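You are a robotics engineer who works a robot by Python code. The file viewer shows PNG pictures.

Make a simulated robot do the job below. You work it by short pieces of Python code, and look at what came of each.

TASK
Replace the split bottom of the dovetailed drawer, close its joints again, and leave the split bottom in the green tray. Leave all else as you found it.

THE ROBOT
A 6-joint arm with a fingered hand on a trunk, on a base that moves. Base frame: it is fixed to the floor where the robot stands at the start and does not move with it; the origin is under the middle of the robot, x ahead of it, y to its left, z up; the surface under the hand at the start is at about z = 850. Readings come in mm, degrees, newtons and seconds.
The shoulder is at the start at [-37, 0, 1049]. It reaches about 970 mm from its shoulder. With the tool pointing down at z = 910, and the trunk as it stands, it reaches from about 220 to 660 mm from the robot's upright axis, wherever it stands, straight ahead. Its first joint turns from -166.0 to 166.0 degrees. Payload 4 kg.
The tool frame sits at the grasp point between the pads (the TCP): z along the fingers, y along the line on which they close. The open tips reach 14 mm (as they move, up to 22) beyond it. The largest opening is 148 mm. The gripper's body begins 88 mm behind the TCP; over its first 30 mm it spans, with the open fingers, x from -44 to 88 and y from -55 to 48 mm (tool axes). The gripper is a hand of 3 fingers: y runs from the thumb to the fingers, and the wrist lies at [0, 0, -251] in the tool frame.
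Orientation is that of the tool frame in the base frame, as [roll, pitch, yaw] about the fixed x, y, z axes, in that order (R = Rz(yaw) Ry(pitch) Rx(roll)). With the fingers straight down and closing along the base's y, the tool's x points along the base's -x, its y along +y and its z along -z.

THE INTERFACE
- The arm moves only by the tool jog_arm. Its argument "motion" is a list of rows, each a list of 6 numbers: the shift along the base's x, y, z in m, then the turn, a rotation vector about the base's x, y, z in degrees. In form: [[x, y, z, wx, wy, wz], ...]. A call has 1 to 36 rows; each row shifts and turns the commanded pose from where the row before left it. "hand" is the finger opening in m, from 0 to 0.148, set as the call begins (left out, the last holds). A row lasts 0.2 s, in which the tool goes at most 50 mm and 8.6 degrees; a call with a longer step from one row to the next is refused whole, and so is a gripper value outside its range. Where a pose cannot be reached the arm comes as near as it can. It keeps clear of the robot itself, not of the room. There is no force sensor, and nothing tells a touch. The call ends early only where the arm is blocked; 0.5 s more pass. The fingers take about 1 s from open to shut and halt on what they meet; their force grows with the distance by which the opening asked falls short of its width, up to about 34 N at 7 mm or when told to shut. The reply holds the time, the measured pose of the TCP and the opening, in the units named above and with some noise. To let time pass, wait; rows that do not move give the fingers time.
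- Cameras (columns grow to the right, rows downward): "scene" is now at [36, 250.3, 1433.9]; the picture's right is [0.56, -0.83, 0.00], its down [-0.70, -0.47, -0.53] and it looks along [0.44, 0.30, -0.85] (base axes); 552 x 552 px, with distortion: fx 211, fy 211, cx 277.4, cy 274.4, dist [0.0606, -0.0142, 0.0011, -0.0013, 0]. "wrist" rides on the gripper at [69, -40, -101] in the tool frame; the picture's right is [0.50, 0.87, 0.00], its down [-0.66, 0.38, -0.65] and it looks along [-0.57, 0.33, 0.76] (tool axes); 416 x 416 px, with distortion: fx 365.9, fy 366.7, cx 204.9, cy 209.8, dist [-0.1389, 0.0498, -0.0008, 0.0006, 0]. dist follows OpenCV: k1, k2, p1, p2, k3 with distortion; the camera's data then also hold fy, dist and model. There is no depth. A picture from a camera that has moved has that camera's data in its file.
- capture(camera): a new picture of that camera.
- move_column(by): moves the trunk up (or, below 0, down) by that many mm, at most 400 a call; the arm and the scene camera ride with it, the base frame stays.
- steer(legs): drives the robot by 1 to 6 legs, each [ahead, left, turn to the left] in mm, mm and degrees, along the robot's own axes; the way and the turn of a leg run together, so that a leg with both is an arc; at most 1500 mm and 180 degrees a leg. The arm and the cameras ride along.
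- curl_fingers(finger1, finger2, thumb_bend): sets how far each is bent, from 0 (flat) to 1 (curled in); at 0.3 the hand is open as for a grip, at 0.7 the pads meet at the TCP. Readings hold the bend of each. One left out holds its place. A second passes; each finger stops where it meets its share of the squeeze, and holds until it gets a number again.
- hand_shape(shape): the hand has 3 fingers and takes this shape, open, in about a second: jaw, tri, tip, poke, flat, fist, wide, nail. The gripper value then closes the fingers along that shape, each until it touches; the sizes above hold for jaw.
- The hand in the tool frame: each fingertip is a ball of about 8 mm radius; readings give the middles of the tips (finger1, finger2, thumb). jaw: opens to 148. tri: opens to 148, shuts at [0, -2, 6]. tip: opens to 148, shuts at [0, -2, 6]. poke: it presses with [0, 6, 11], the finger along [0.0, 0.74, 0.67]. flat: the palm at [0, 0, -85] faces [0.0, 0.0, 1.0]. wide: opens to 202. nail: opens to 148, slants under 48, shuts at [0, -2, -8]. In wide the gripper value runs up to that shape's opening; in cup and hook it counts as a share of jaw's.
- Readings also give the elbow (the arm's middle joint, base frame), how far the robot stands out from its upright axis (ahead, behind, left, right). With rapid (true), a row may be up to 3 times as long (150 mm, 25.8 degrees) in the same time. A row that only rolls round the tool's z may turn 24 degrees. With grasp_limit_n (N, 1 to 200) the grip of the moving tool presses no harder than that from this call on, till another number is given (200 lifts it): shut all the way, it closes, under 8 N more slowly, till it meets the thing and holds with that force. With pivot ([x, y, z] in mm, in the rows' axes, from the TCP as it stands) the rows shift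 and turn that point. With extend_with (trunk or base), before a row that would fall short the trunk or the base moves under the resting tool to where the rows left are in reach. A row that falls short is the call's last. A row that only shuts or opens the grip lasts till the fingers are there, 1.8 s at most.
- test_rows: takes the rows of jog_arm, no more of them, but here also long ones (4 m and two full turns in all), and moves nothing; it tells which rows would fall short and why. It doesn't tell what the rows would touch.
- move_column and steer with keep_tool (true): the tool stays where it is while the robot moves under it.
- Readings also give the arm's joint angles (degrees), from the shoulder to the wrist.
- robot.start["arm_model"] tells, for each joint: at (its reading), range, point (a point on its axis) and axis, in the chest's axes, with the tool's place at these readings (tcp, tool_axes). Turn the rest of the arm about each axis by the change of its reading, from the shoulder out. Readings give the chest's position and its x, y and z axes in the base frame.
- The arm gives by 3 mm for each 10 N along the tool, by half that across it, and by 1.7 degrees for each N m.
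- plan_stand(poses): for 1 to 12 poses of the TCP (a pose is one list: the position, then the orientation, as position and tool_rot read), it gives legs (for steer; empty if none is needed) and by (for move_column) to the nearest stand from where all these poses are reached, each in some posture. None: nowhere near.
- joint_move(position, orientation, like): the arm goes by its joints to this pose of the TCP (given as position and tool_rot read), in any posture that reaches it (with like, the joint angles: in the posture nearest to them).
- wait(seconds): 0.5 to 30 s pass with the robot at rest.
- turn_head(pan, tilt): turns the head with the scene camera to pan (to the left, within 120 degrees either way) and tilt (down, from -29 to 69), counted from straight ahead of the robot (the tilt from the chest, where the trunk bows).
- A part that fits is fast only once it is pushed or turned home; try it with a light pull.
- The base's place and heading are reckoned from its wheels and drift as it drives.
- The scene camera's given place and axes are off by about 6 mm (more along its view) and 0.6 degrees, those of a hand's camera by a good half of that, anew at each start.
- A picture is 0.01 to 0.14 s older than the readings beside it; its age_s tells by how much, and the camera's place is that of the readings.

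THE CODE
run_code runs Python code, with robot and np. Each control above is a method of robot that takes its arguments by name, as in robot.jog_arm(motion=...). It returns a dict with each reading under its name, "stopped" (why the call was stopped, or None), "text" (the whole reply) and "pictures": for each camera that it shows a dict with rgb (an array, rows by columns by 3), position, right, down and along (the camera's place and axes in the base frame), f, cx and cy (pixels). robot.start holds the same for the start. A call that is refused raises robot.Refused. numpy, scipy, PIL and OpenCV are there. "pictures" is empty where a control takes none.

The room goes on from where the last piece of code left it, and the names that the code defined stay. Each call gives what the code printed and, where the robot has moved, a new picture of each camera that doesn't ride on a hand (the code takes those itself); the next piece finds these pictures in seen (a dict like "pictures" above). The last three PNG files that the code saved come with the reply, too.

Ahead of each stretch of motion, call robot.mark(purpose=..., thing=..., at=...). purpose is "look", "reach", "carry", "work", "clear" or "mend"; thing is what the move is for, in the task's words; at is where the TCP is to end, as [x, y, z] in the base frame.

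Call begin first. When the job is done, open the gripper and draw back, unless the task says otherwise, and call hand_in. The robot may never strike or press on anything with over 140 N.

Request:
begin()

```text
The code runs in /workdir/runs/start0.
time_s: 0.0
position: [305.1, 160.2, 1156.9]
tool_rot: [-180.0, 0.1, 179.9]
grip_width: 148.1
shape: jaw
bend: [0.3, 0.3, 0.3]
fingertips: [[70.4, 41.1, 5.8], [-71.2, 40.3, 7.0], [0.2, -81.9, 6.4]]
joint angles: [-30.4, -10.1, 0.0, 99.8, -5.3, 81.4, -59.2]
elbow: [3.9, -13.6, 1422.5]
trunk travel left (down, up): [-200.0, 117.0]
robot x, y, heading: [0.4, 1.1, -0.2]
stands out: [389.0, 309.0, 391.0, 260.0]
chest position: [-66.6, -1.0, 1054.2]
chest axes: [[0.9839, 0.0, -0.1789], [0.0, 1.0, 0.0], [0.1789, 0.0, 0.9839]]
head pan, tilt: [33.9, 57.9]
at 0 s; pictures: scene
```

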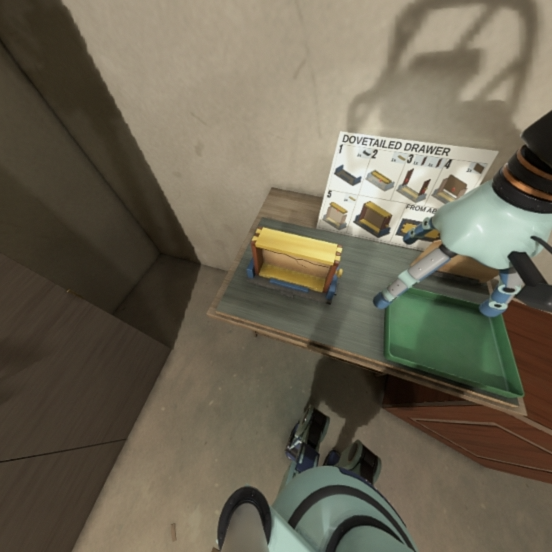

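```python
import cv2, json
from PIL import Image
print({k:(v if k!='pictures' else list(v.keys())) for k,v in robot.start.items()})
s=robot.capture(camera='scene')
print({k:(v if k!='rgb' else v.shape) for k,v in s['pictures']['scene'].items()})
w=robot.capture(camera='wrist')
print({k:(v if k!='rgb' else v.shape) for k,v in w['pictures']['wrist'].items()})
def up(im,box,k,name):
    x0,y0,x1,y1=box
    c=cv2.resize(im[y0:y1,x0:x1],None,fx=k,fy=k,interpolation=cv2.INTER_CUBIC)
    Image.fromarray(c).save(name)
S=s['pictures']['scene']; W=w['pictures']['wrist']
up(S['rgb'],(310,120,510,300),5,'a.png')
up(S['rgb'],(230,210,360,320),8,'b.png')
up(W['rgb'],(0,0,416,416),2,'c.png')
```

```text
{'stopped': None, 'text': 'time_s: 0.0\nposition: [305.1, 160.2, 1156.9]\ntool_rot: [-180.0, 0.1, 179.9]\ngrip_width: 148.1\nshape: jaw\nbend: [0.3, 0.3, 0.3]\nfingertips: [[70.4, 41.1, 5.8], [-71.2, 40.3, 7.0], [0.2, -81.9, 6.4]]\njoint angles: [-30.4, -10.1, 0.0, 99.8, -5.3, 81.4, -59.2]\nelbow: [3.9, -13.6, 1422.5]\ntrunk travel left (down, up): [-200.0, 117.0]\nrobot x, y, heading: [0.4, 1.1, -0.2]\nstands out: [389.0, 309.0, 391.0, 260.0]\nchest position: [-66.6, -1.0, 1054.2]\nchest axes: [[0.9839, 0.0, -0.1789], [0.0, 1.0, 0.0], [0.1789, 0.0, 0.9839]]\nhead pan, tilt: [33.9, 57.9]', 'time_s': 0.0, 'position': [305.1, 160.2, 1156.9], 'tool_rot': [-180.0, 0.1, 179.9], 'grip_width': 148.1, 'shape': 'jaw', 'bend': [0.3, 0.3, 0.3], 'fingertips': [[70.4, 41.1, 5.8], [-71.2, 40.3, 7.0], [0.2, -81.9, 6.4]], 'joint angles': [-30.4, -10.1, 0.0, 99.8, -5.3, 81.4, -59.2], 'elbow': [3.9, -13.6, 1422.5], 'trunk travel left (down, up)': [-200.0, 117.0], 'robot x, y, heading': [0.4, 1.1, -0.2], 'stands out': [389.0, 309.0, 391.0, 260.0], 'chest position': [-66.6, -1.0, 1054.2], 'chest axes': [[0.9839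, 0.0, -0.1789], [0.0, 1.0, 0.0], [0.1789, 0.0, 0.9839]], 'head pan, tilt': [33.9, 57.9], 'pictures': ['scene', 'wrist'], 'arm_model': {'at': [-30.4, -10.12, 0.0, 99.79, -5.26, 81.44, -59.21], 'range': [[-164.0, 164.0], [-84.0, 118.0], [0.0, 0.0], [2.0, 147.0], [-164.0, 164.0], [-115.0, 115.0], [-172.0, 172.0]], 'point': [[30.0, 0.0, -167.5], [30.0, 0.0, 0.0], [13.0, -10.0, 110.6], [5.6, -14.3, 375.3], [100.8, 41.5, 413.9], [303.4, 160.5, 415.2], [316.0, 160.4, 346.4]], 'axis': [[0.0, 0.0, -1.0], [-0.5061, 0.8625, 0.0], [0.0, 0.0, 0.0], [-0.5061, 0.8625, 0.0], [0.8625, 0.5061, 0.0057], [-0.5035, 0.8591, -0.0917], [0.1791, -0.0001, -0.9838]], 'slides': [False, False, False, False, False, False, False], 'tcp': [348.3, 160.4, 168.6], 'tool_axes': [[-0.9838, 0.0001, -0.1791], [0.0001, 1.0, -0.0001], [0.1791, -0.0001, -0.9838]]}}
{'position': array([  36. ,  250.3, 1433.9]), 'right': array([ 0.5577, -0.83  ,  0.    ]), 'down': array([-0.703 , -0.4724, -0.5317]), 'along': array([ 0.4413,  0.2966, -0.8469]), 'f': 211.0, 'cx': 277.4, 'cy': 274.4, 'fy': 211.0, 'dist': array([ 0.0606, -0.0142,  0.0011, -0.0013,  0.    ]), 'model': 'radial', 'age_s': 0.038, 'rgb': (552, 552, 3)}
{'position': array([ 236.9,  121.9, 1258.6]), 'right': array([-5.005e-01,  8.658e-01,  1.000e-04]), 'down': array([0.6544, 0.3782, 0.6548]), 'along': array([ 0.5669,  0.3278, -0.7558]), 'f': 365.9, 'cx': 204.9, 'cy': 209.8, 'fy': 366.7, 'dist': array([-0.1389,  0.0498, -0.0008,  0.0006,  0.    ]), 'model': 'radial', 'age_s': 0.015, 'rgb': (416, 416, 3)}
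at 0 s; pictures: a.png, b.png, c.png
```

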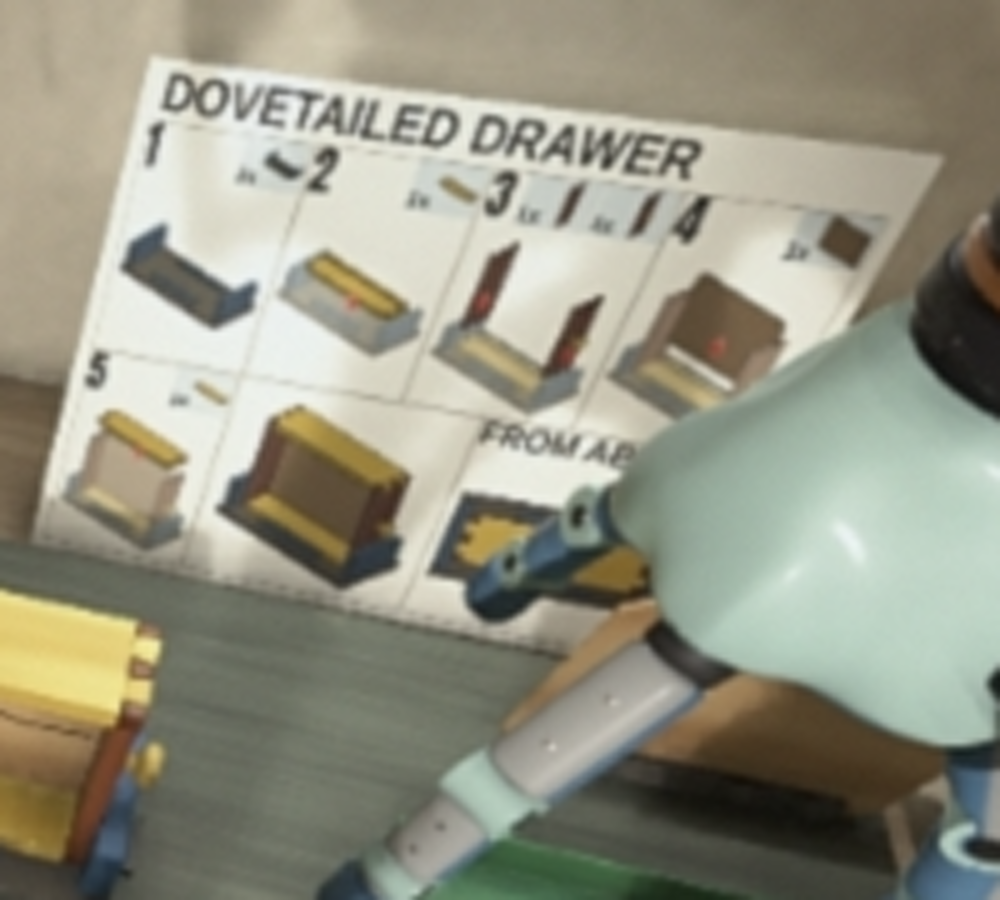

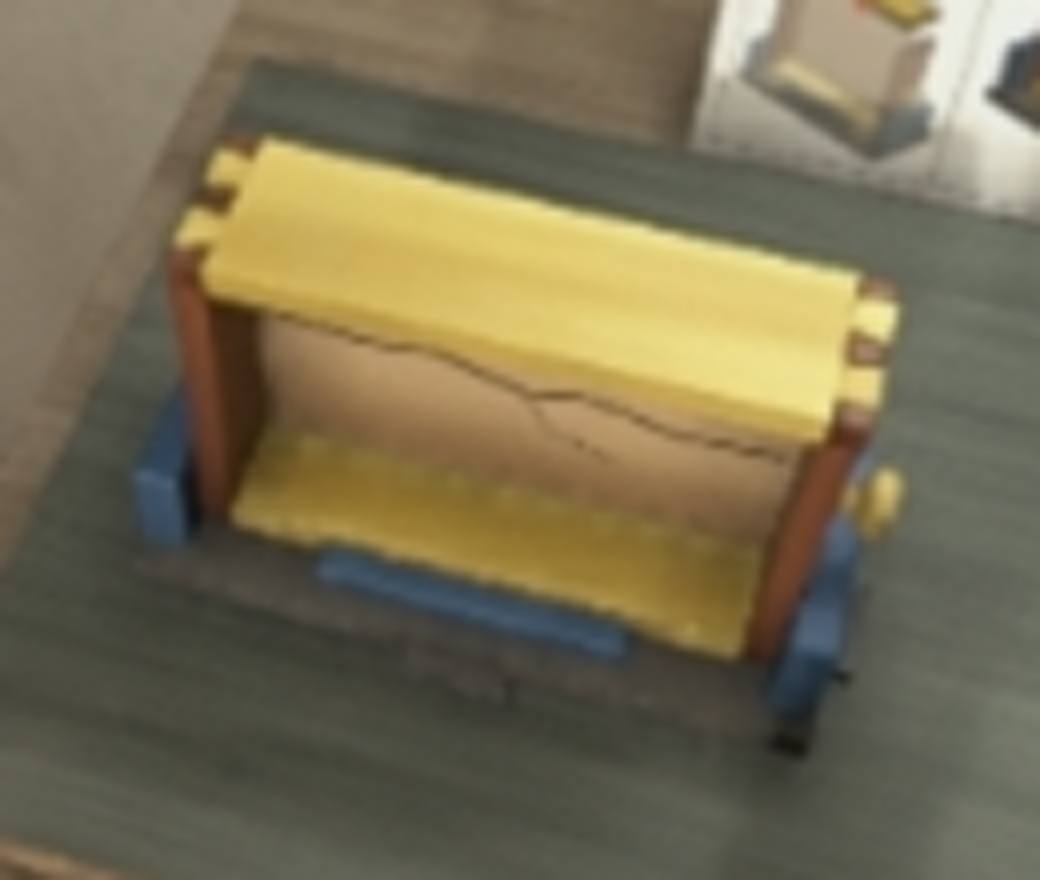

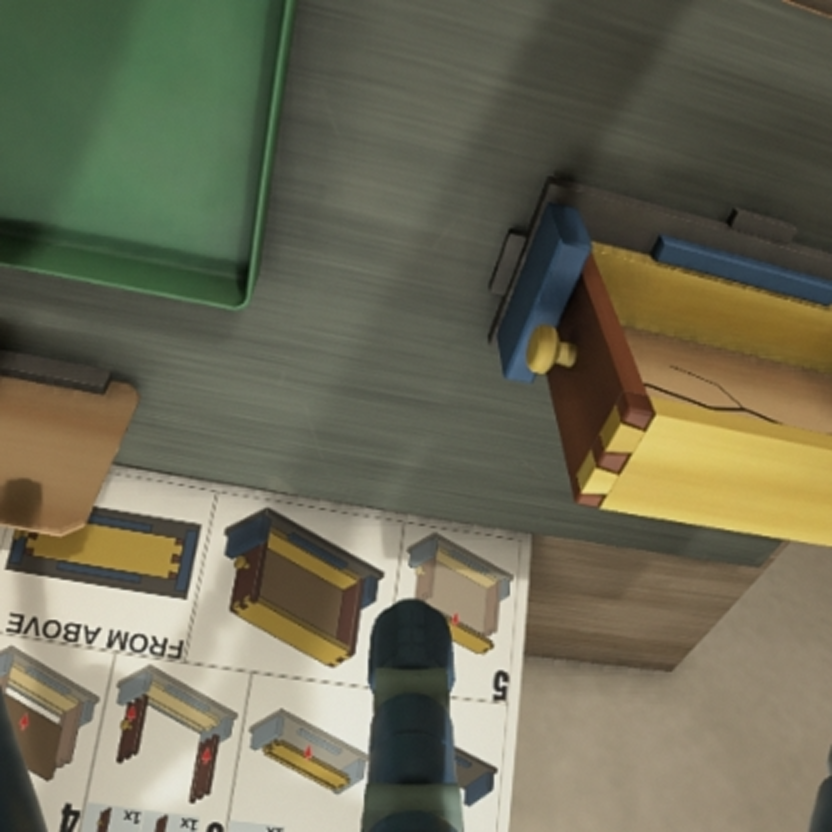

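```python
from scipy.spatial.transform import Rotation as Rot
def cap(cam,n=6):
    L=[robot.capture(camera=cam)['pictures'][cam] for i in range(n)]
    P=dict(L[-1]); P['rgb']=np.clip(np.mean([l['rgb'].astype(float) for l in L],0)+.5,0,255).astype(np.uint8)
    for k in ['position','right','down','along']:
        P[k]=np.mean([l[k] for l in L],0)
    return P
def KD(P): return np.array([[P['f'],0,P['cx']],[0,P['fy'],P['cy']],[0,0,1.]]),np.array(P['dist'],float)
def RC(P):
    R=np.array([P['right'],P['down'],P['along']]); u,_,v=np.linalg.svd(R); return u@v
def ray(P,u,v):
    K,D=KD(P)
    x=cv2.undistortPointsIter(np.array([[[u,v]]],float),K,D,None,None,(3,100,1e-9))[0,0]
    d=RC(P).T@np.array([x[0],x[1],1]); return d/np.linalg.norm(d)
def onz(P,u,v,z):
    d=ray(P,u,v); return P['position']+d*(z-P['position'][2])/d[2]
def proj(P,X):
    K,D=KD(P); X=np.atleast_2d(np.array(X,float))
    Xc=(X-P['position'])@RC(P).T
    return cv2.projectPoints(Xc,np.zeros(3),np.zeros(3),K,D)[0][:,0]
def tri(obs):
    A=np.zeros((3,3));b=np.zeros(3)
    for P,u,v in obs:
        d=ray(P,u,v);M=np.eye(3)-np.outer(d,d);A+=M;b+=M@P['position']
    X=np.linalg.solve(A,b)
    return X,[np.round(proj(P,X)[0]-[u,v],1) for P,u,v in obs]
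def zoom(P,box,k,name,pts=None,lines=None,gam=1.0,grid=10):
    im=P['rgb'] if isinstance(P,dict) else P
    x0,y0,x1,y1=box
    c=cv2.resize(im[y0:y1,x0:x1],None,fx=k,fy=k,interpolation=cv2.INTER_CUBIC)
    if gam!=1: c=(255*(c/255.)**gam).astype(np.uint8)
    c=np.ascontiguousarray(c)
    T=lambda p:(int(round((p[0]-x0+.5)*k-.5)),int(round((p[1]-y0+.5)*k-.5)))
    if grid:
        for x in range((x0//grid+1)*grid,x1,grid):
            X=T((x,0))[0]; cv2.line(c,(X,0),(X,8),(255,0,255),1); cv2.putText(c,str(x),(X-12,20),0,.38,(255,0,255),1)
        for y in range((y0//grid+1)*grid,y1,grid):
            Y=T((0,y))[1]; cv2.line(c,(0,Y),(8,Y),(255,0,255),1); cv2.putText(c,str(y),(10,Y+4),0,.38,(255,0,255),1)
    if pts is not None:
        for p in pts: cv2.circle(c,T(p),3,(255,0,0),1)
    if lines is not None:
        for L in lines:
            for a,b in zip(L[:-1],L[1:]): cv2.line(c,T(a),T(b),(0,255,255),1,cv2.LINE_AA)
    Image.fromarray(c).save(name)
S0=cap('scene',10);W0=cap('wrist',10)
zoom(W0,(230,70,416,290),5,'a.png',gam=.8)
zoom(W0,(0,160,280,416),4,'b.png',gam=.9)
zoom(S0,(370,210,552,420),5,'c.png',gam=.8)
```

```text
at 0 s; pictures: a.png, b.png, c.png
```

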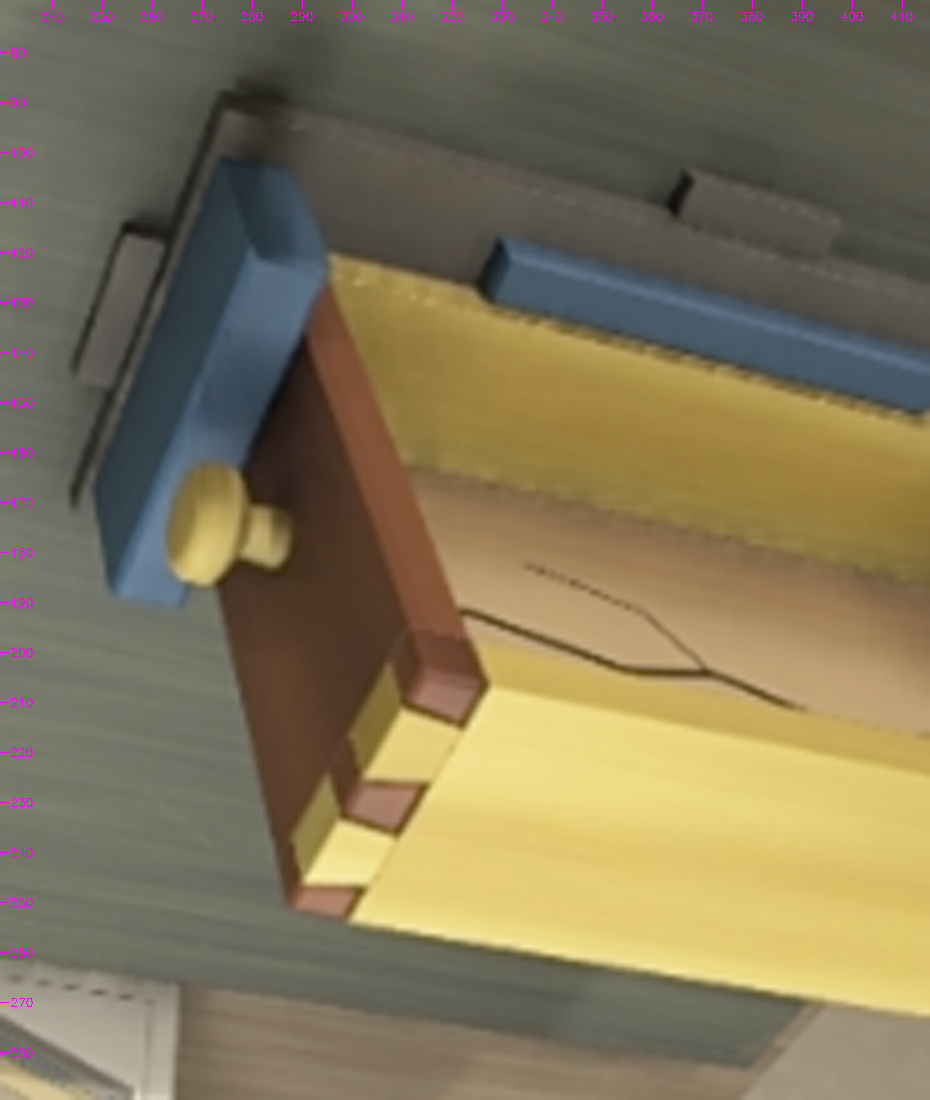

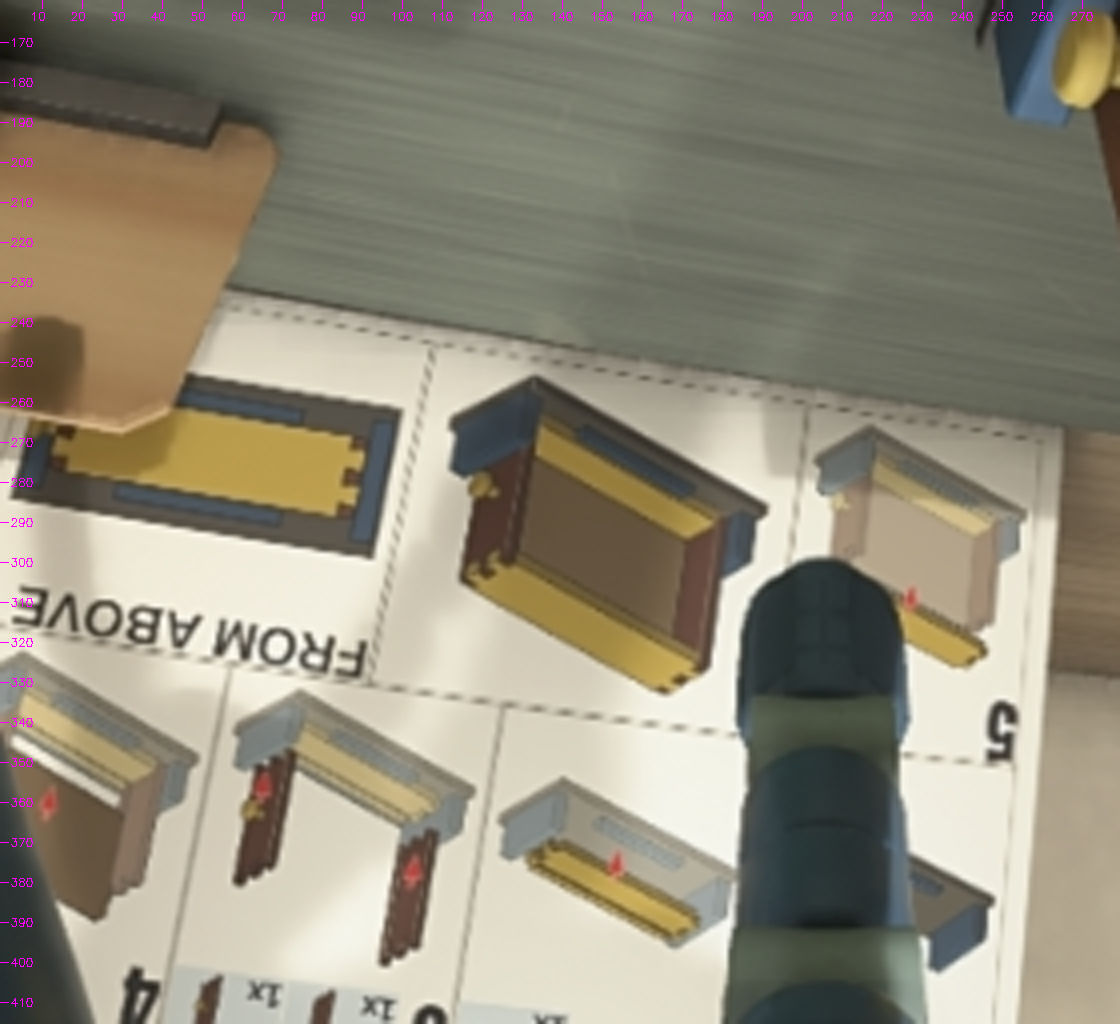

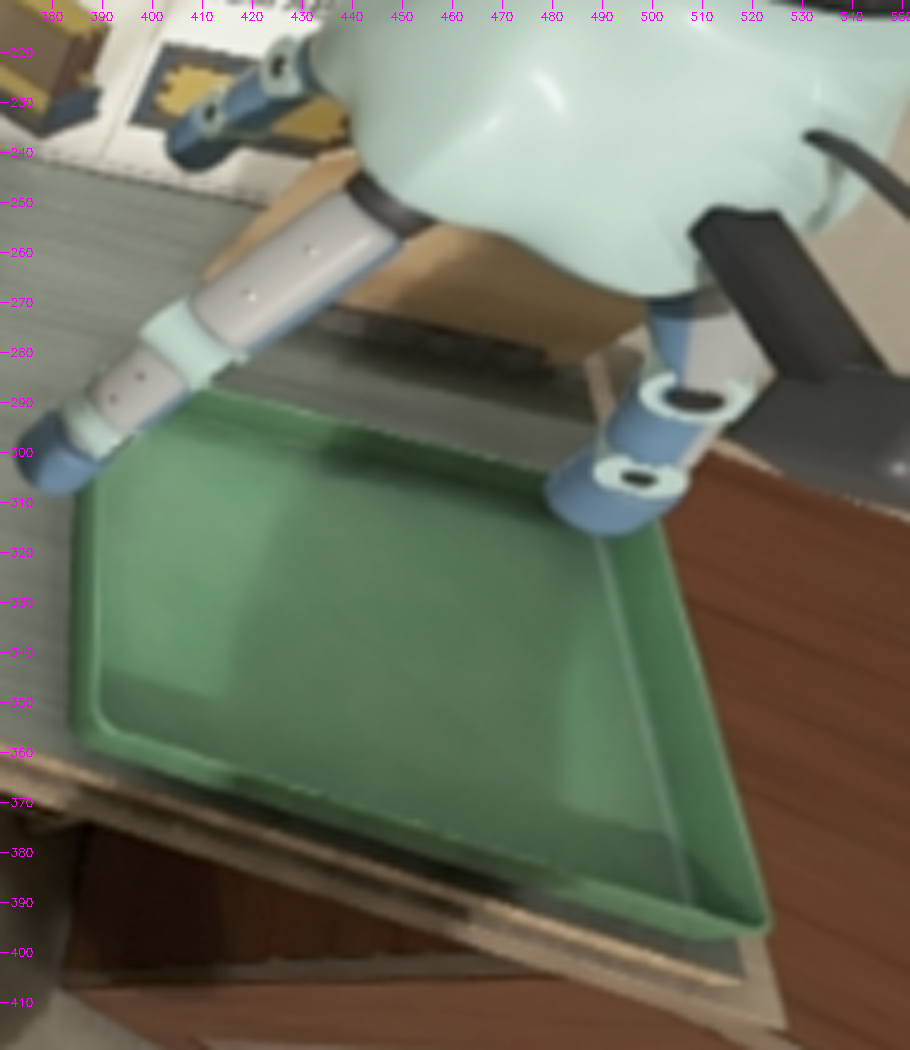

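```python
zoom(S0,(240,220,352,310),10,'a.png',gam=.85,grid=5)
zoom(S0,(200,170,420,380),5,'b.png',gam=.85,grid=10)
for n,(u,v) in dict(table_nl=(207,314),table_fl=(272,188),table_nr=(526,415),mat_nl=(214,311),mat_fl=(261,217),mat_nr=(518,406),sheet_bl=(316,229)).items():
    print(n,onz(S0,u,v,850).round(0))
print(tri([(S0,316.5,228.5),(W0,265,266.5)]))
print(tri([(S0,261,217),(W0,380,283)]))
print(tri([(S0,272,188),(W0,338,335)]))
```

```text
table_nl [114. 549. 850.]
table_fl [696. 722. 850.]
table_nr [ 344. -207.  850.]
mat_nl [132. 538. 850.]
mat_fl [525. 656. 850.]
mat_nr [ 353. -192.  850.]
sheet_bl [589. 447. 850.]
(array([592.57092602, 445.84758649, 855.50890946]), [array([ 0.4, -1.1]), array([ 0.7, -2.4])])
(array([520.93048969, 650.48139256, 862.58189638]), [array([ 0.4, -1.3]), array([ 0.7, -2.7])])
(array([695.50272761, 718.73118014, 857.24686635]), [array([ 0.5, -1.3]), array([ 0.8, -2.4])])
at 0 s; pictures: a.png, b.png
```

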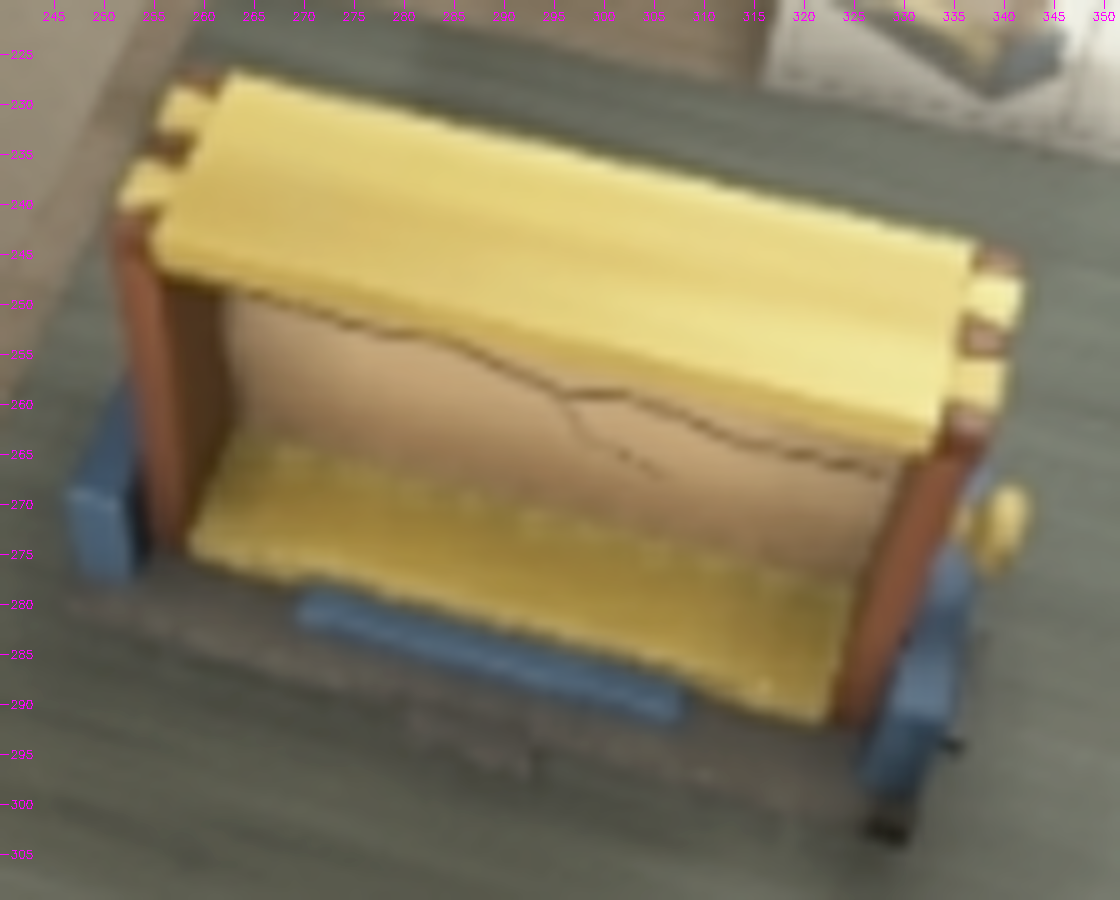

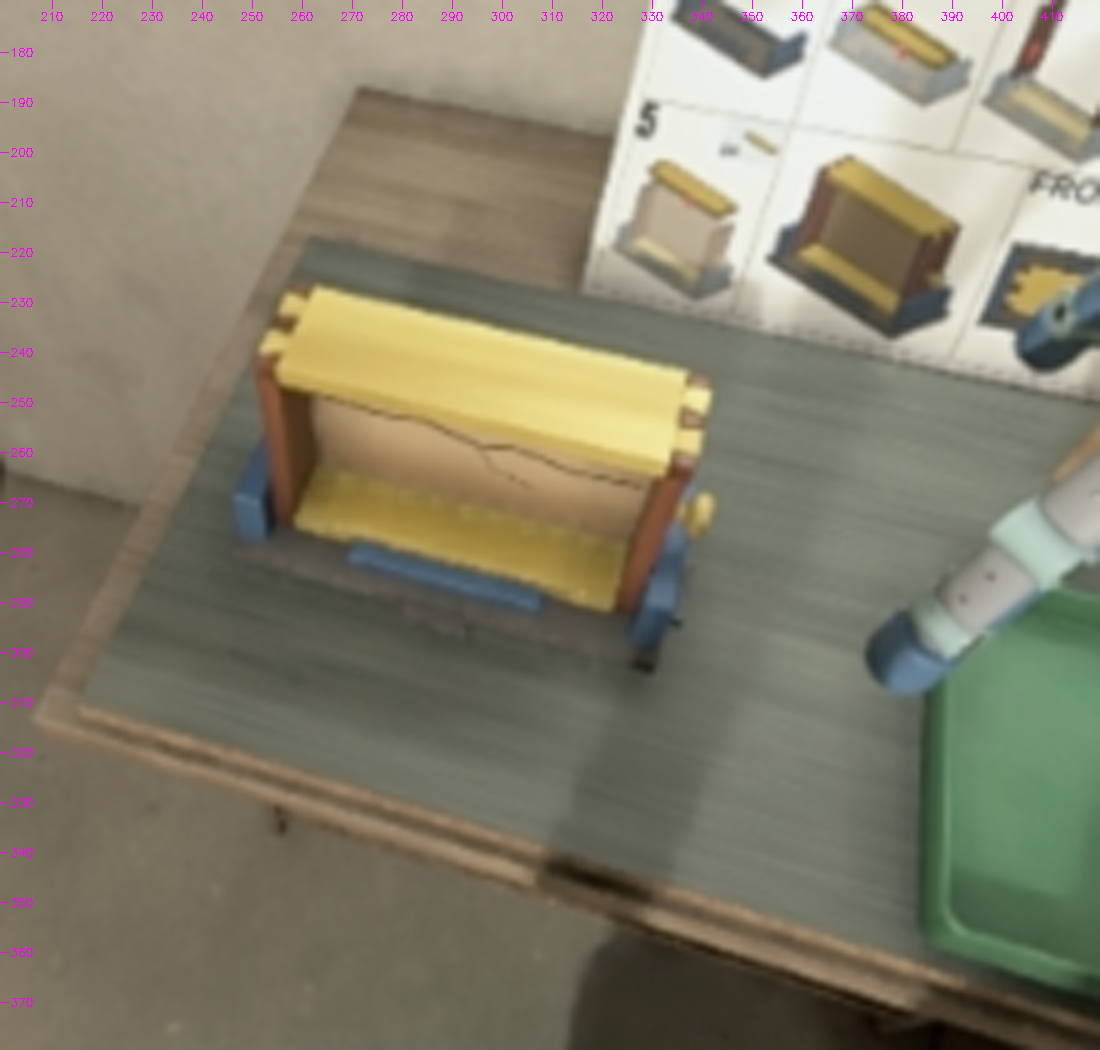

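```python
np.set_printoptions(precision=1,suppress=True)
pairs={'side_nr_top':((333.5,260.5),(326.8,206.5)),
'side_fr_top':((337.3,244.0),(299.2,253.5)),
'side_nr_bot':((332.3,264.8),(323.5,197.5)),
'tailN_out_near':((339.3,260.3),(309.7,210.5)),
'tailF_out_far':((342.0,247.8),(289.8,246.3)),
'crackfork':((295.5,259),(371,204)),
'crack_end':((306,267),(334,182.5)),
'lower_nr':((322.3,291.5),(295,120.5)),
'bluebar_r':((308,289.5),(329.5,117)),
'knob':((340.3,272),(269.5,174.5)),
'base_nr':((330,303.5),(274,88.5))}
for k,(a,b) in pairs.items():
    X,e=tri([(S0,*a),(W0,*b)]); print(k,X,e)
for n,(u,v) in dict(nl=(254.8,243.3),fl=(262.3,226.7),nr=(333.5,260.5),fr=(337.3,244.)).items():
    print(n,onz(S0,u,v,990), onz(S0,u,v,1000))
```

```text
side_nr_top [ 351.8  304.  1032.5] [array([ 0.1, -0.6]), array([ 0.2, -1.7])]
side_fr_top [ 404.2  318.6 1033.5] [array([ 0.5, -1.3]), array([ 0.8, -3.6])]
side_nr_bot [ 350.1  303.1 1020.5] [array([ 0.2, -1.3]), array([ 0.5, -3.6])]
tailN_out_near [ 360.9  293.4 1032.8] [array([ 0.2, -1. ]), array([ 0.4, -3. ])]
tailF_out_far [ 399.8  304.1 1034. ] [array([ 0.6, -1.6]), array([ 1. , -4.4])]
crackfork [361.  406.3 954.7] [array([ 0.3, -1.4]), array([ 0.5, -3.5])]
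crack_end [376.1 376.6 919.1] [array([ 0.2, -1.1]), array([ 0.3, -2.7])]
lower_nr [347.6 302.3 887.4] [array([-0., -1.]), array([-0. , -2.5])]
bluebar_r [328.2 338.2 883.7] [array([0. , 0.4]), array([0. , 1.1])]
knob [385.7 282.6 959.7] [array([ 0.1, -0.9]), array([ 0.2, -2.5])]
base_nr [335.2 267.2 867.9] [array([-0.1, -0.7]), array([-0.1, -1.8])]
nl [316.2 512.9 990. ] [ 309.8  507.  1000. ]
fl [377.9 532.5 990. ] [ 370.2  526.1 1000. ]
nr [383.3 309.1 990. ] [ 375.5  307.8 1000. ]
fr [439.1 325.  990. ] [ 430.   323.4 1000. ]
at 0 s; pictures: none, as the robot has not moved
```

```python
for n,(u,v) in dict(nl=(254.8,243.3),fl=(262.3,226.7),nr=(333.5,260.5),fr=(337.3,244.)).items():
    print(n,onz(S0,u,v,1030))
th=np.radians(16.9); N=np.array([np.cos(th),np.sin(th),0]); A=np.array([-np.sin(th),np.cos(th),0]); Z=np.array([0,0,1.])
def topmap(P,z,name,nr=(200,700),ar=(-350,550),k=1.2):
    aa=np.arange(ar[1],ar[0],-1/k); nn=np.arange(nr[1],nr[0],-1/k)
    G=nn[:,None,None]*N+aa[None,:,None]*A+z*Z
    uv=proj(P,G.reshape(-1,3)).reshape(len(nn),len(aa),2).astype(np.float32)
    im=cv2.remap(P['rgb'],uv[...,0],uv[...,1],cv2.INTER_CUBIC)
    for a in range(ar[0],ar[1],50):
        x=int((ar[1]-a)*k); cv2.line(im,(x,0),(x,10),(255,0,255)); cv2.putText(im,str(a),(x-12,22),0,.4,(255,0,255))
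    for n in range(nr[0],nr[1],50):
        y=int((nr[1]-n)*k); cv2.line(im,(0,y),(10,y),(255,0,255)); cv2.putText(im,str(n),(12,y+4),0,.4,(255,0,255))
    Image.fromarray(im).save(name)
topmap(S0,858,'a.png'); topmap(W0,858,'b.png')
```

```text
nl [ 290.9  489.3 1030. ]
fl [ 347.1  507.1 1030. ]
nr [ 352.   303.8 1030. ]
fr [ 402.8  318.3 1030. ]
at 0 s; pictures: a.png, b.png
```

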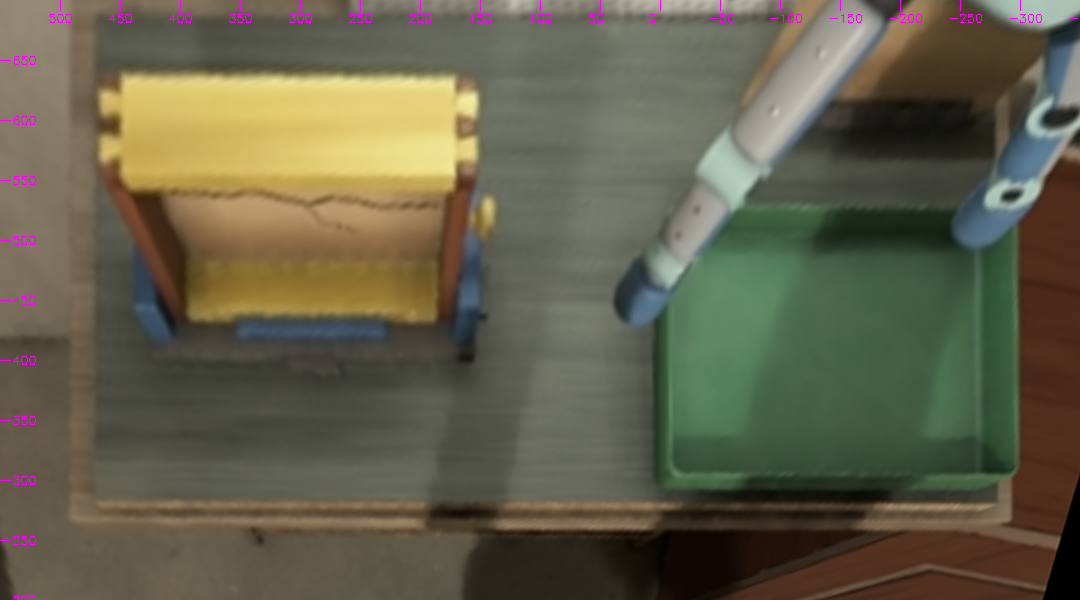

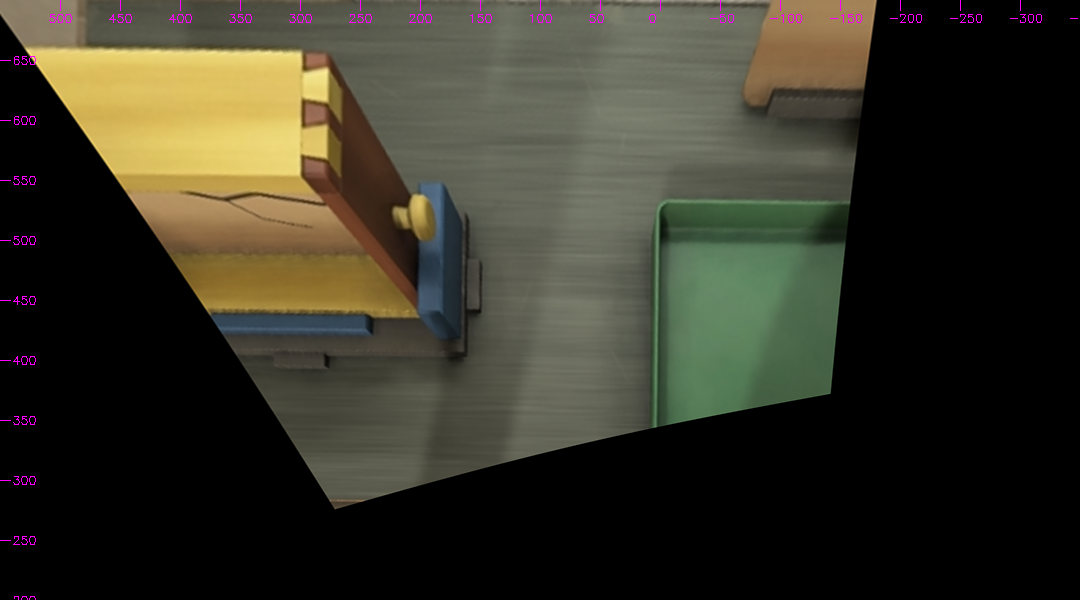

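```python
from scipy.spatial.transform import Slerp
from scipy.interpolate import CubicSpline, PchipInterpolator
def T(n,a,z): return n*N+a*A+z*Z
def inT(p): p=np.array(p,float); return np.array([p@N,p@A,p[2]]) if p.ndim==1 else np.c_[p@N,p@A,p[:,2]]
RG=Rot.from_matrix(np.array([A,N,-Z]).T)
def rotof(r): return Rot.from_euler('xyz',r['tool_rot'],degrees=True)
cmd={'p':np.array([305.,160.,1157.]),'R':Rot.from_euler('xyz',[180,0,180],degrees=True)}
def state(n=12):
    L=[robot.capture(camera='wrist') for i in range(n)]
    p=np.mean([l['position'] for l in L],0); R=Rot.concatenate([rotof(l) for l in L]).mean()
    return dict(p=p,R=R,tips=np.mean([l['fingertips'] for l in L],0),w=np.mean([l['grip_width'] for l in L]),j=L[-1]['joint angles'])
r=robot.capture(camera='wrist'); print(r.keys()); print(r['text'])
def rows_lin(wps,p0=None,R0=None):
    p=cmd['p'] if p0 is None else p0; R=cmd['R'] if R0 is None else R0; rows=[]
    for q,Q in wps:
        rows.append(list((np.array(q)-p)/1000)+list((Q*R.inv()).as_rotvec(degrees=True))); p=np.array(q);R=Q
    return [[float(x) for x in r] for r in rows]
wps=[(T(462,286,1100),RG),(T(462,286,1035),RG),(T(462,286,1070),RG),(T(347,130,1060),RG),(T(347,130,880),RG),(T(347,130,1060),RG),(T(475,286,1060),RG),(T(475,286,1010),RG),(T(475,286,1200),RG),(T(400,-100,1100),RG),(T(615,-172,1060),RG),(T(615,-172,990),RG),(T(615,-172,1100),RG),(T(475,286,1200),RG)]
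t=robot.test_rows(motion=rows_lin(wps)); print(t['text'])
```

```text
dict_keys(['stopped', 'text', 'taken', 'pictures'])
taken
would fall short: row 13 (row 13: the arm is stretched; short by 40.0 mm and 0.0 degrees; another posture of the arm reaches the last pose; with extend_with the robot looks for a place from which the rows are in reach)
fingertips at the last pose, as now bent (base frame): [[391.0, 492.0, 1194.0], [432.0, 356.0, 1194.0], [294.0, 388.0, 1194.0]]
at 0 s; pictures: scene
```

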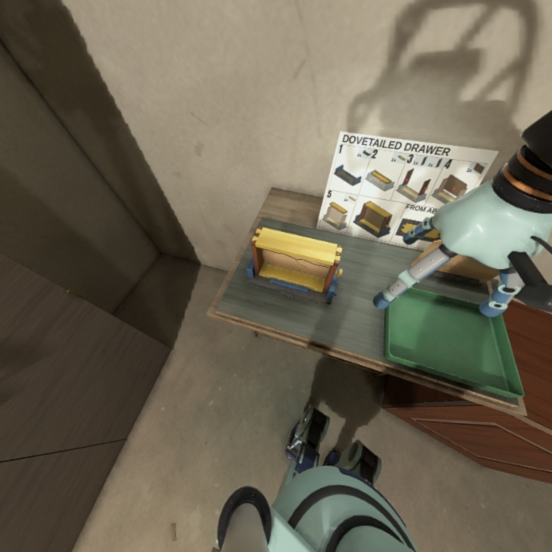

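```python
def smooth(wps,vmax=36,wmax=7.0,rad=0,nmin=2,ease=True):
    """rows through waypoints (corners rounded by rad mm), eased at both ends"""
    Ps=[cmd['p']]+[np.array(w[0],float) for w in wps]; Rs=[cmd['R']]+[w[1] for w in wps]
    seg=[max(np.linalg.norm(Ps[i+1]-Ps[i]),np.degrees((Rs[i+1]*Rs[i].inv()).magnitude())*vmax/wmax,1e-3) for i in range(len(wps))]
    s=np.r_[0,np.cumsum(seg)]; L=s[-1]; M=800
    ss=np.linspace(0,L,M); P=np.array([np.interp(ss,s,np.array(Ps)[:,k]) for k in range(3)]).T
    RV=(Slerp(s,Rot.concatenate(Rs))(np.clip(ss,0,L))*Rs[0].inv()).as_rotvec()
    X=np.c_[P,RV]
    if rad>0 and len(wps)>1:
        h=max(1,min(M//2-2,int(rad/L*M))); ker=np.hanning(2*h+3)[1:-1]; ker/=ker.sum()
        Xp=np.r_[2*X[0]-X[h:0:-1],X,2*X[-1]-X[-2:-h-2:-1]]
        X=np.array([np.convolve(Xp[:,k],ker,'valid') for k in range(6)]).T
    n=max(nmin,int(np.ceil(L/vmax)))
    while True:
        v=np.ones(n)
        if ease:
            for i,f in enumerate([.35,.7]):
                if i<n: v[i]=min(v[i],f); v[-1-i]=min(v[-1-i],f)
        if L/v.sum()*v.max()<=vmax: break
        n+=1
    u=np.cumsum(v)/v.sum()*L
    Xs=np.array([np.interp(u,ss,X[:,k]) for k in range(6)]).T
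    return [(x[:3],Rot.from_rotvec(x[3:])*Rs[0]) for x in Xs]
LOG=[]
def show(r):
    R=rotof(r)
    print('t',r['time_s'],'posT',inT(r['position']),'cmdT',inT(cmd['p']),'roterr',(R*cmd['R'].inv()).as_rotvec(degrees=True).round(2),'w',r['grip_width'],'tips',r['fingertips'],'stopped',r['stopped'],'j',r['joint angles'],'chest',r['chest position'])
def run(path,**kw):
    rows=rows_lin(path)
    r=robot.jog_arm(motion=rows,**kw)
    cmd['p']=np.array(path[-1][0],float); cmd['R']=path[-1][1]
    LOG.append(r); show(r)
    if r['stopped']: print(r['text'])
    return r
robot.mark(purpose='reach',thing='top side of the drawer',at=[float(x) for x in T(462,286,1040)])
path=smooth([(T(462,286,1095),RG)])
print(len(path), robot.test_rows(motion=rows_lin(path))['text'])
r=run(path,hand=0.118)
print(r['text'])
S1=cap('scene',8);W1=cap('wrist',8);r1=r
zoom(W1,(0,0,416,416),2.5,'a.png',grid=20,gam=.9)
zoom(S1,(390,210,530,330),8,'b.png',gam=.85)
```

```text
13 every row is in reach
fingertips at the last pose, as now bent (base frame): [[379.0, 488.0, 1089.0], [420.0, 352.0, 1089.0], [282.0, 384.0, 1089.0]]
t 3.1 posT [ 462.   287.  1095.9] cmdT [ 462.  286. 1095.] roterr [-0.4  0.2 -0.1] w 117.8 tips [[57.6, 33.9, 5.7], [-57.3, 33.6, 5.1], [0.7, -66.7, 5.9]] stopped None j [-50.5, 23.8, 0.0, 66.3, -8.1, 83.6, 34.3] chest [-66.5, -1.0, 1054.2]
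time_s: 3.1
position: [358.6, 408.9, 1095.9]
tool_rot: [-179.7, 0.3, 106.8]
grip_width: 117.8
shape: jaw
bend: [0.38, 0.38, 0.39]
fingertips: [[57.6, 33.9, 5.7], [-57.3, 33.6, 5.1], [0.7, -66.7, 5.9]]
joint angles: [-50.5, 23.8, 0.0, 66.3, -8.1, 83.6, 34.3]
elbow: [140.3, 148.9, 1351.6]
joints allow a turn about the tool's z of: [130.0, -200.0]
trunk travel left (down, up): [-200.0, 117.0]
robot x, y, heading: [0.4, 1.1, -0.2]
stands out: [427.0, 309.0, 491.0, 260.0]
chest position: [-66.5, -1.0, 1054.2]
chest axes: [[0.9839, 0.0, -0.179], [0.0, 1.0, 0.0], [0.179, 0.0, 0.9839]]
head pan, tilt: [33.9, 57.9]
at 3 s; pictures: scene, a.png, b.png
```

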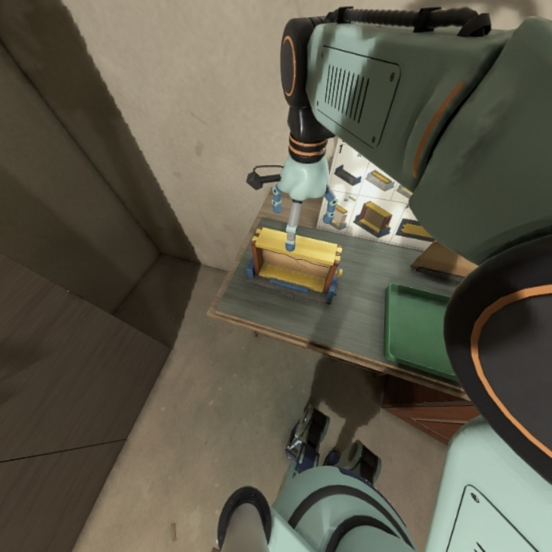

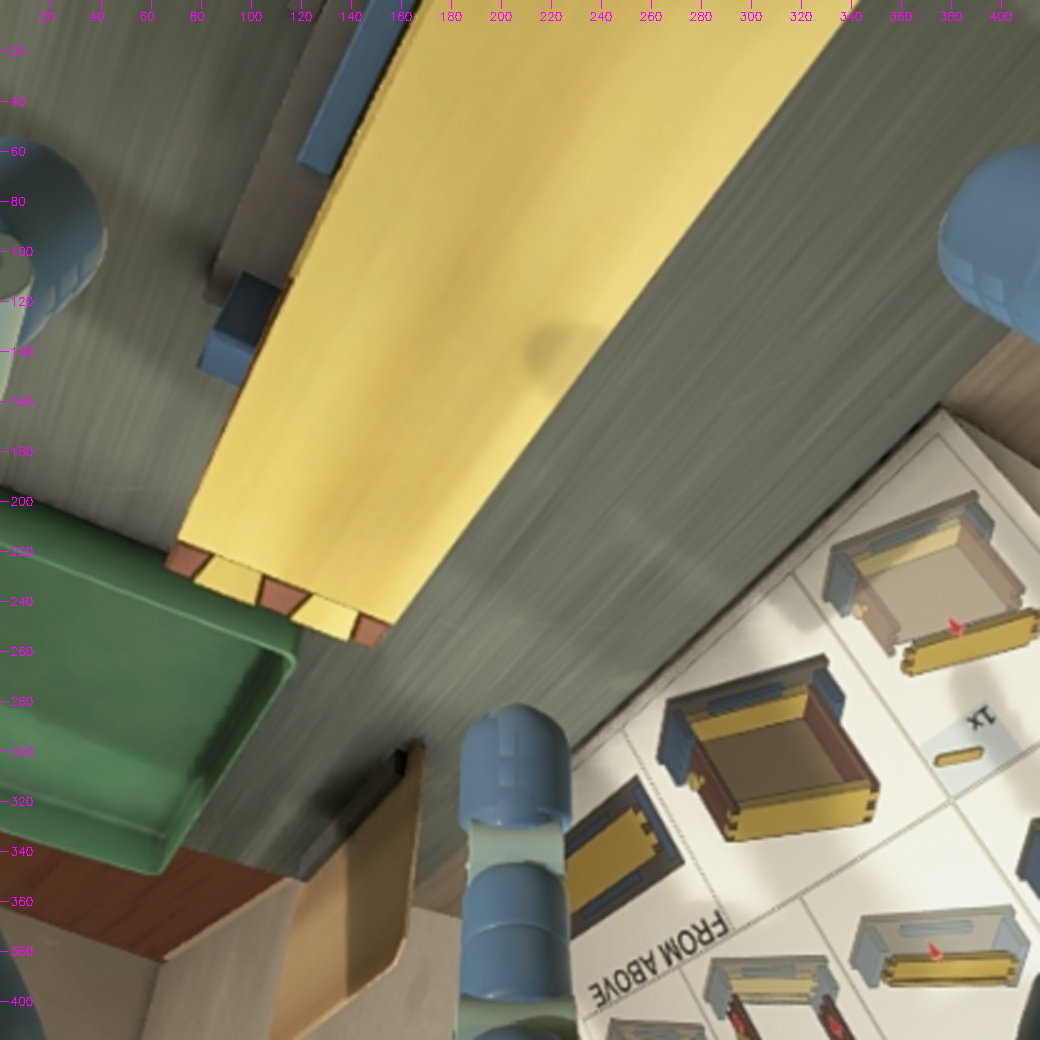

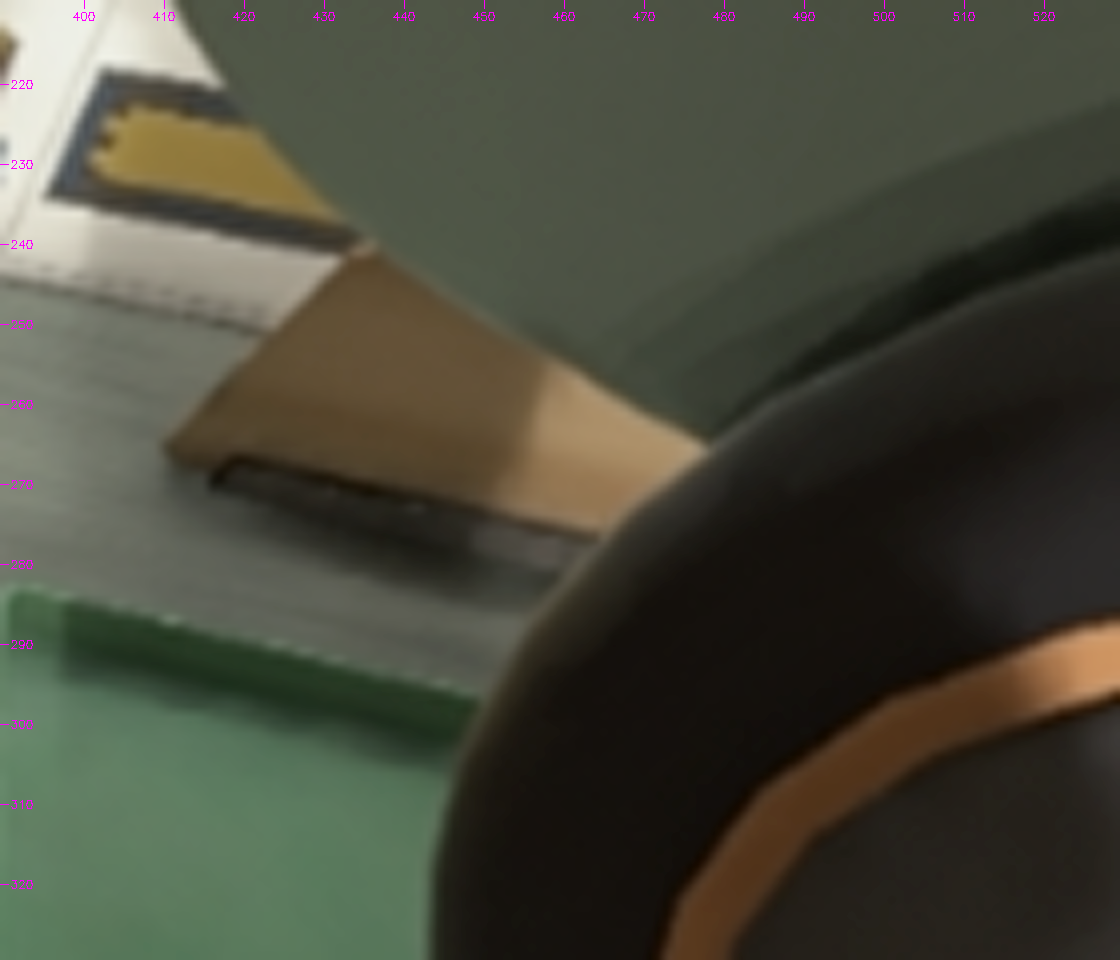

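```python
zoom(W1,(55,195,175,275),10,'a.png',grid=5,gam=.9)
zoom(W0,(275,185,345,265),12,'b.png',grid=5,gam=.9)
zoom(W1,(95,285,195,416),8,'c.png',grid=5,gam=.8)
L=[robot.capture(camera='wrist')['pictures']['wrist'] for i in range(10)]
print(np.std([l['position'] for l in L],0)*100, np.std([l['along'] for l in L],0)*1000)
print(W1['position'],W1['along'])
```

```text
[0. 0. 0.] [0. 0. 0.]
[ 302.2  464.4 1196.1] [ 0.5 -0.5 -0.8]
at 3 s; pictures: a.png, b.png, c.png
```

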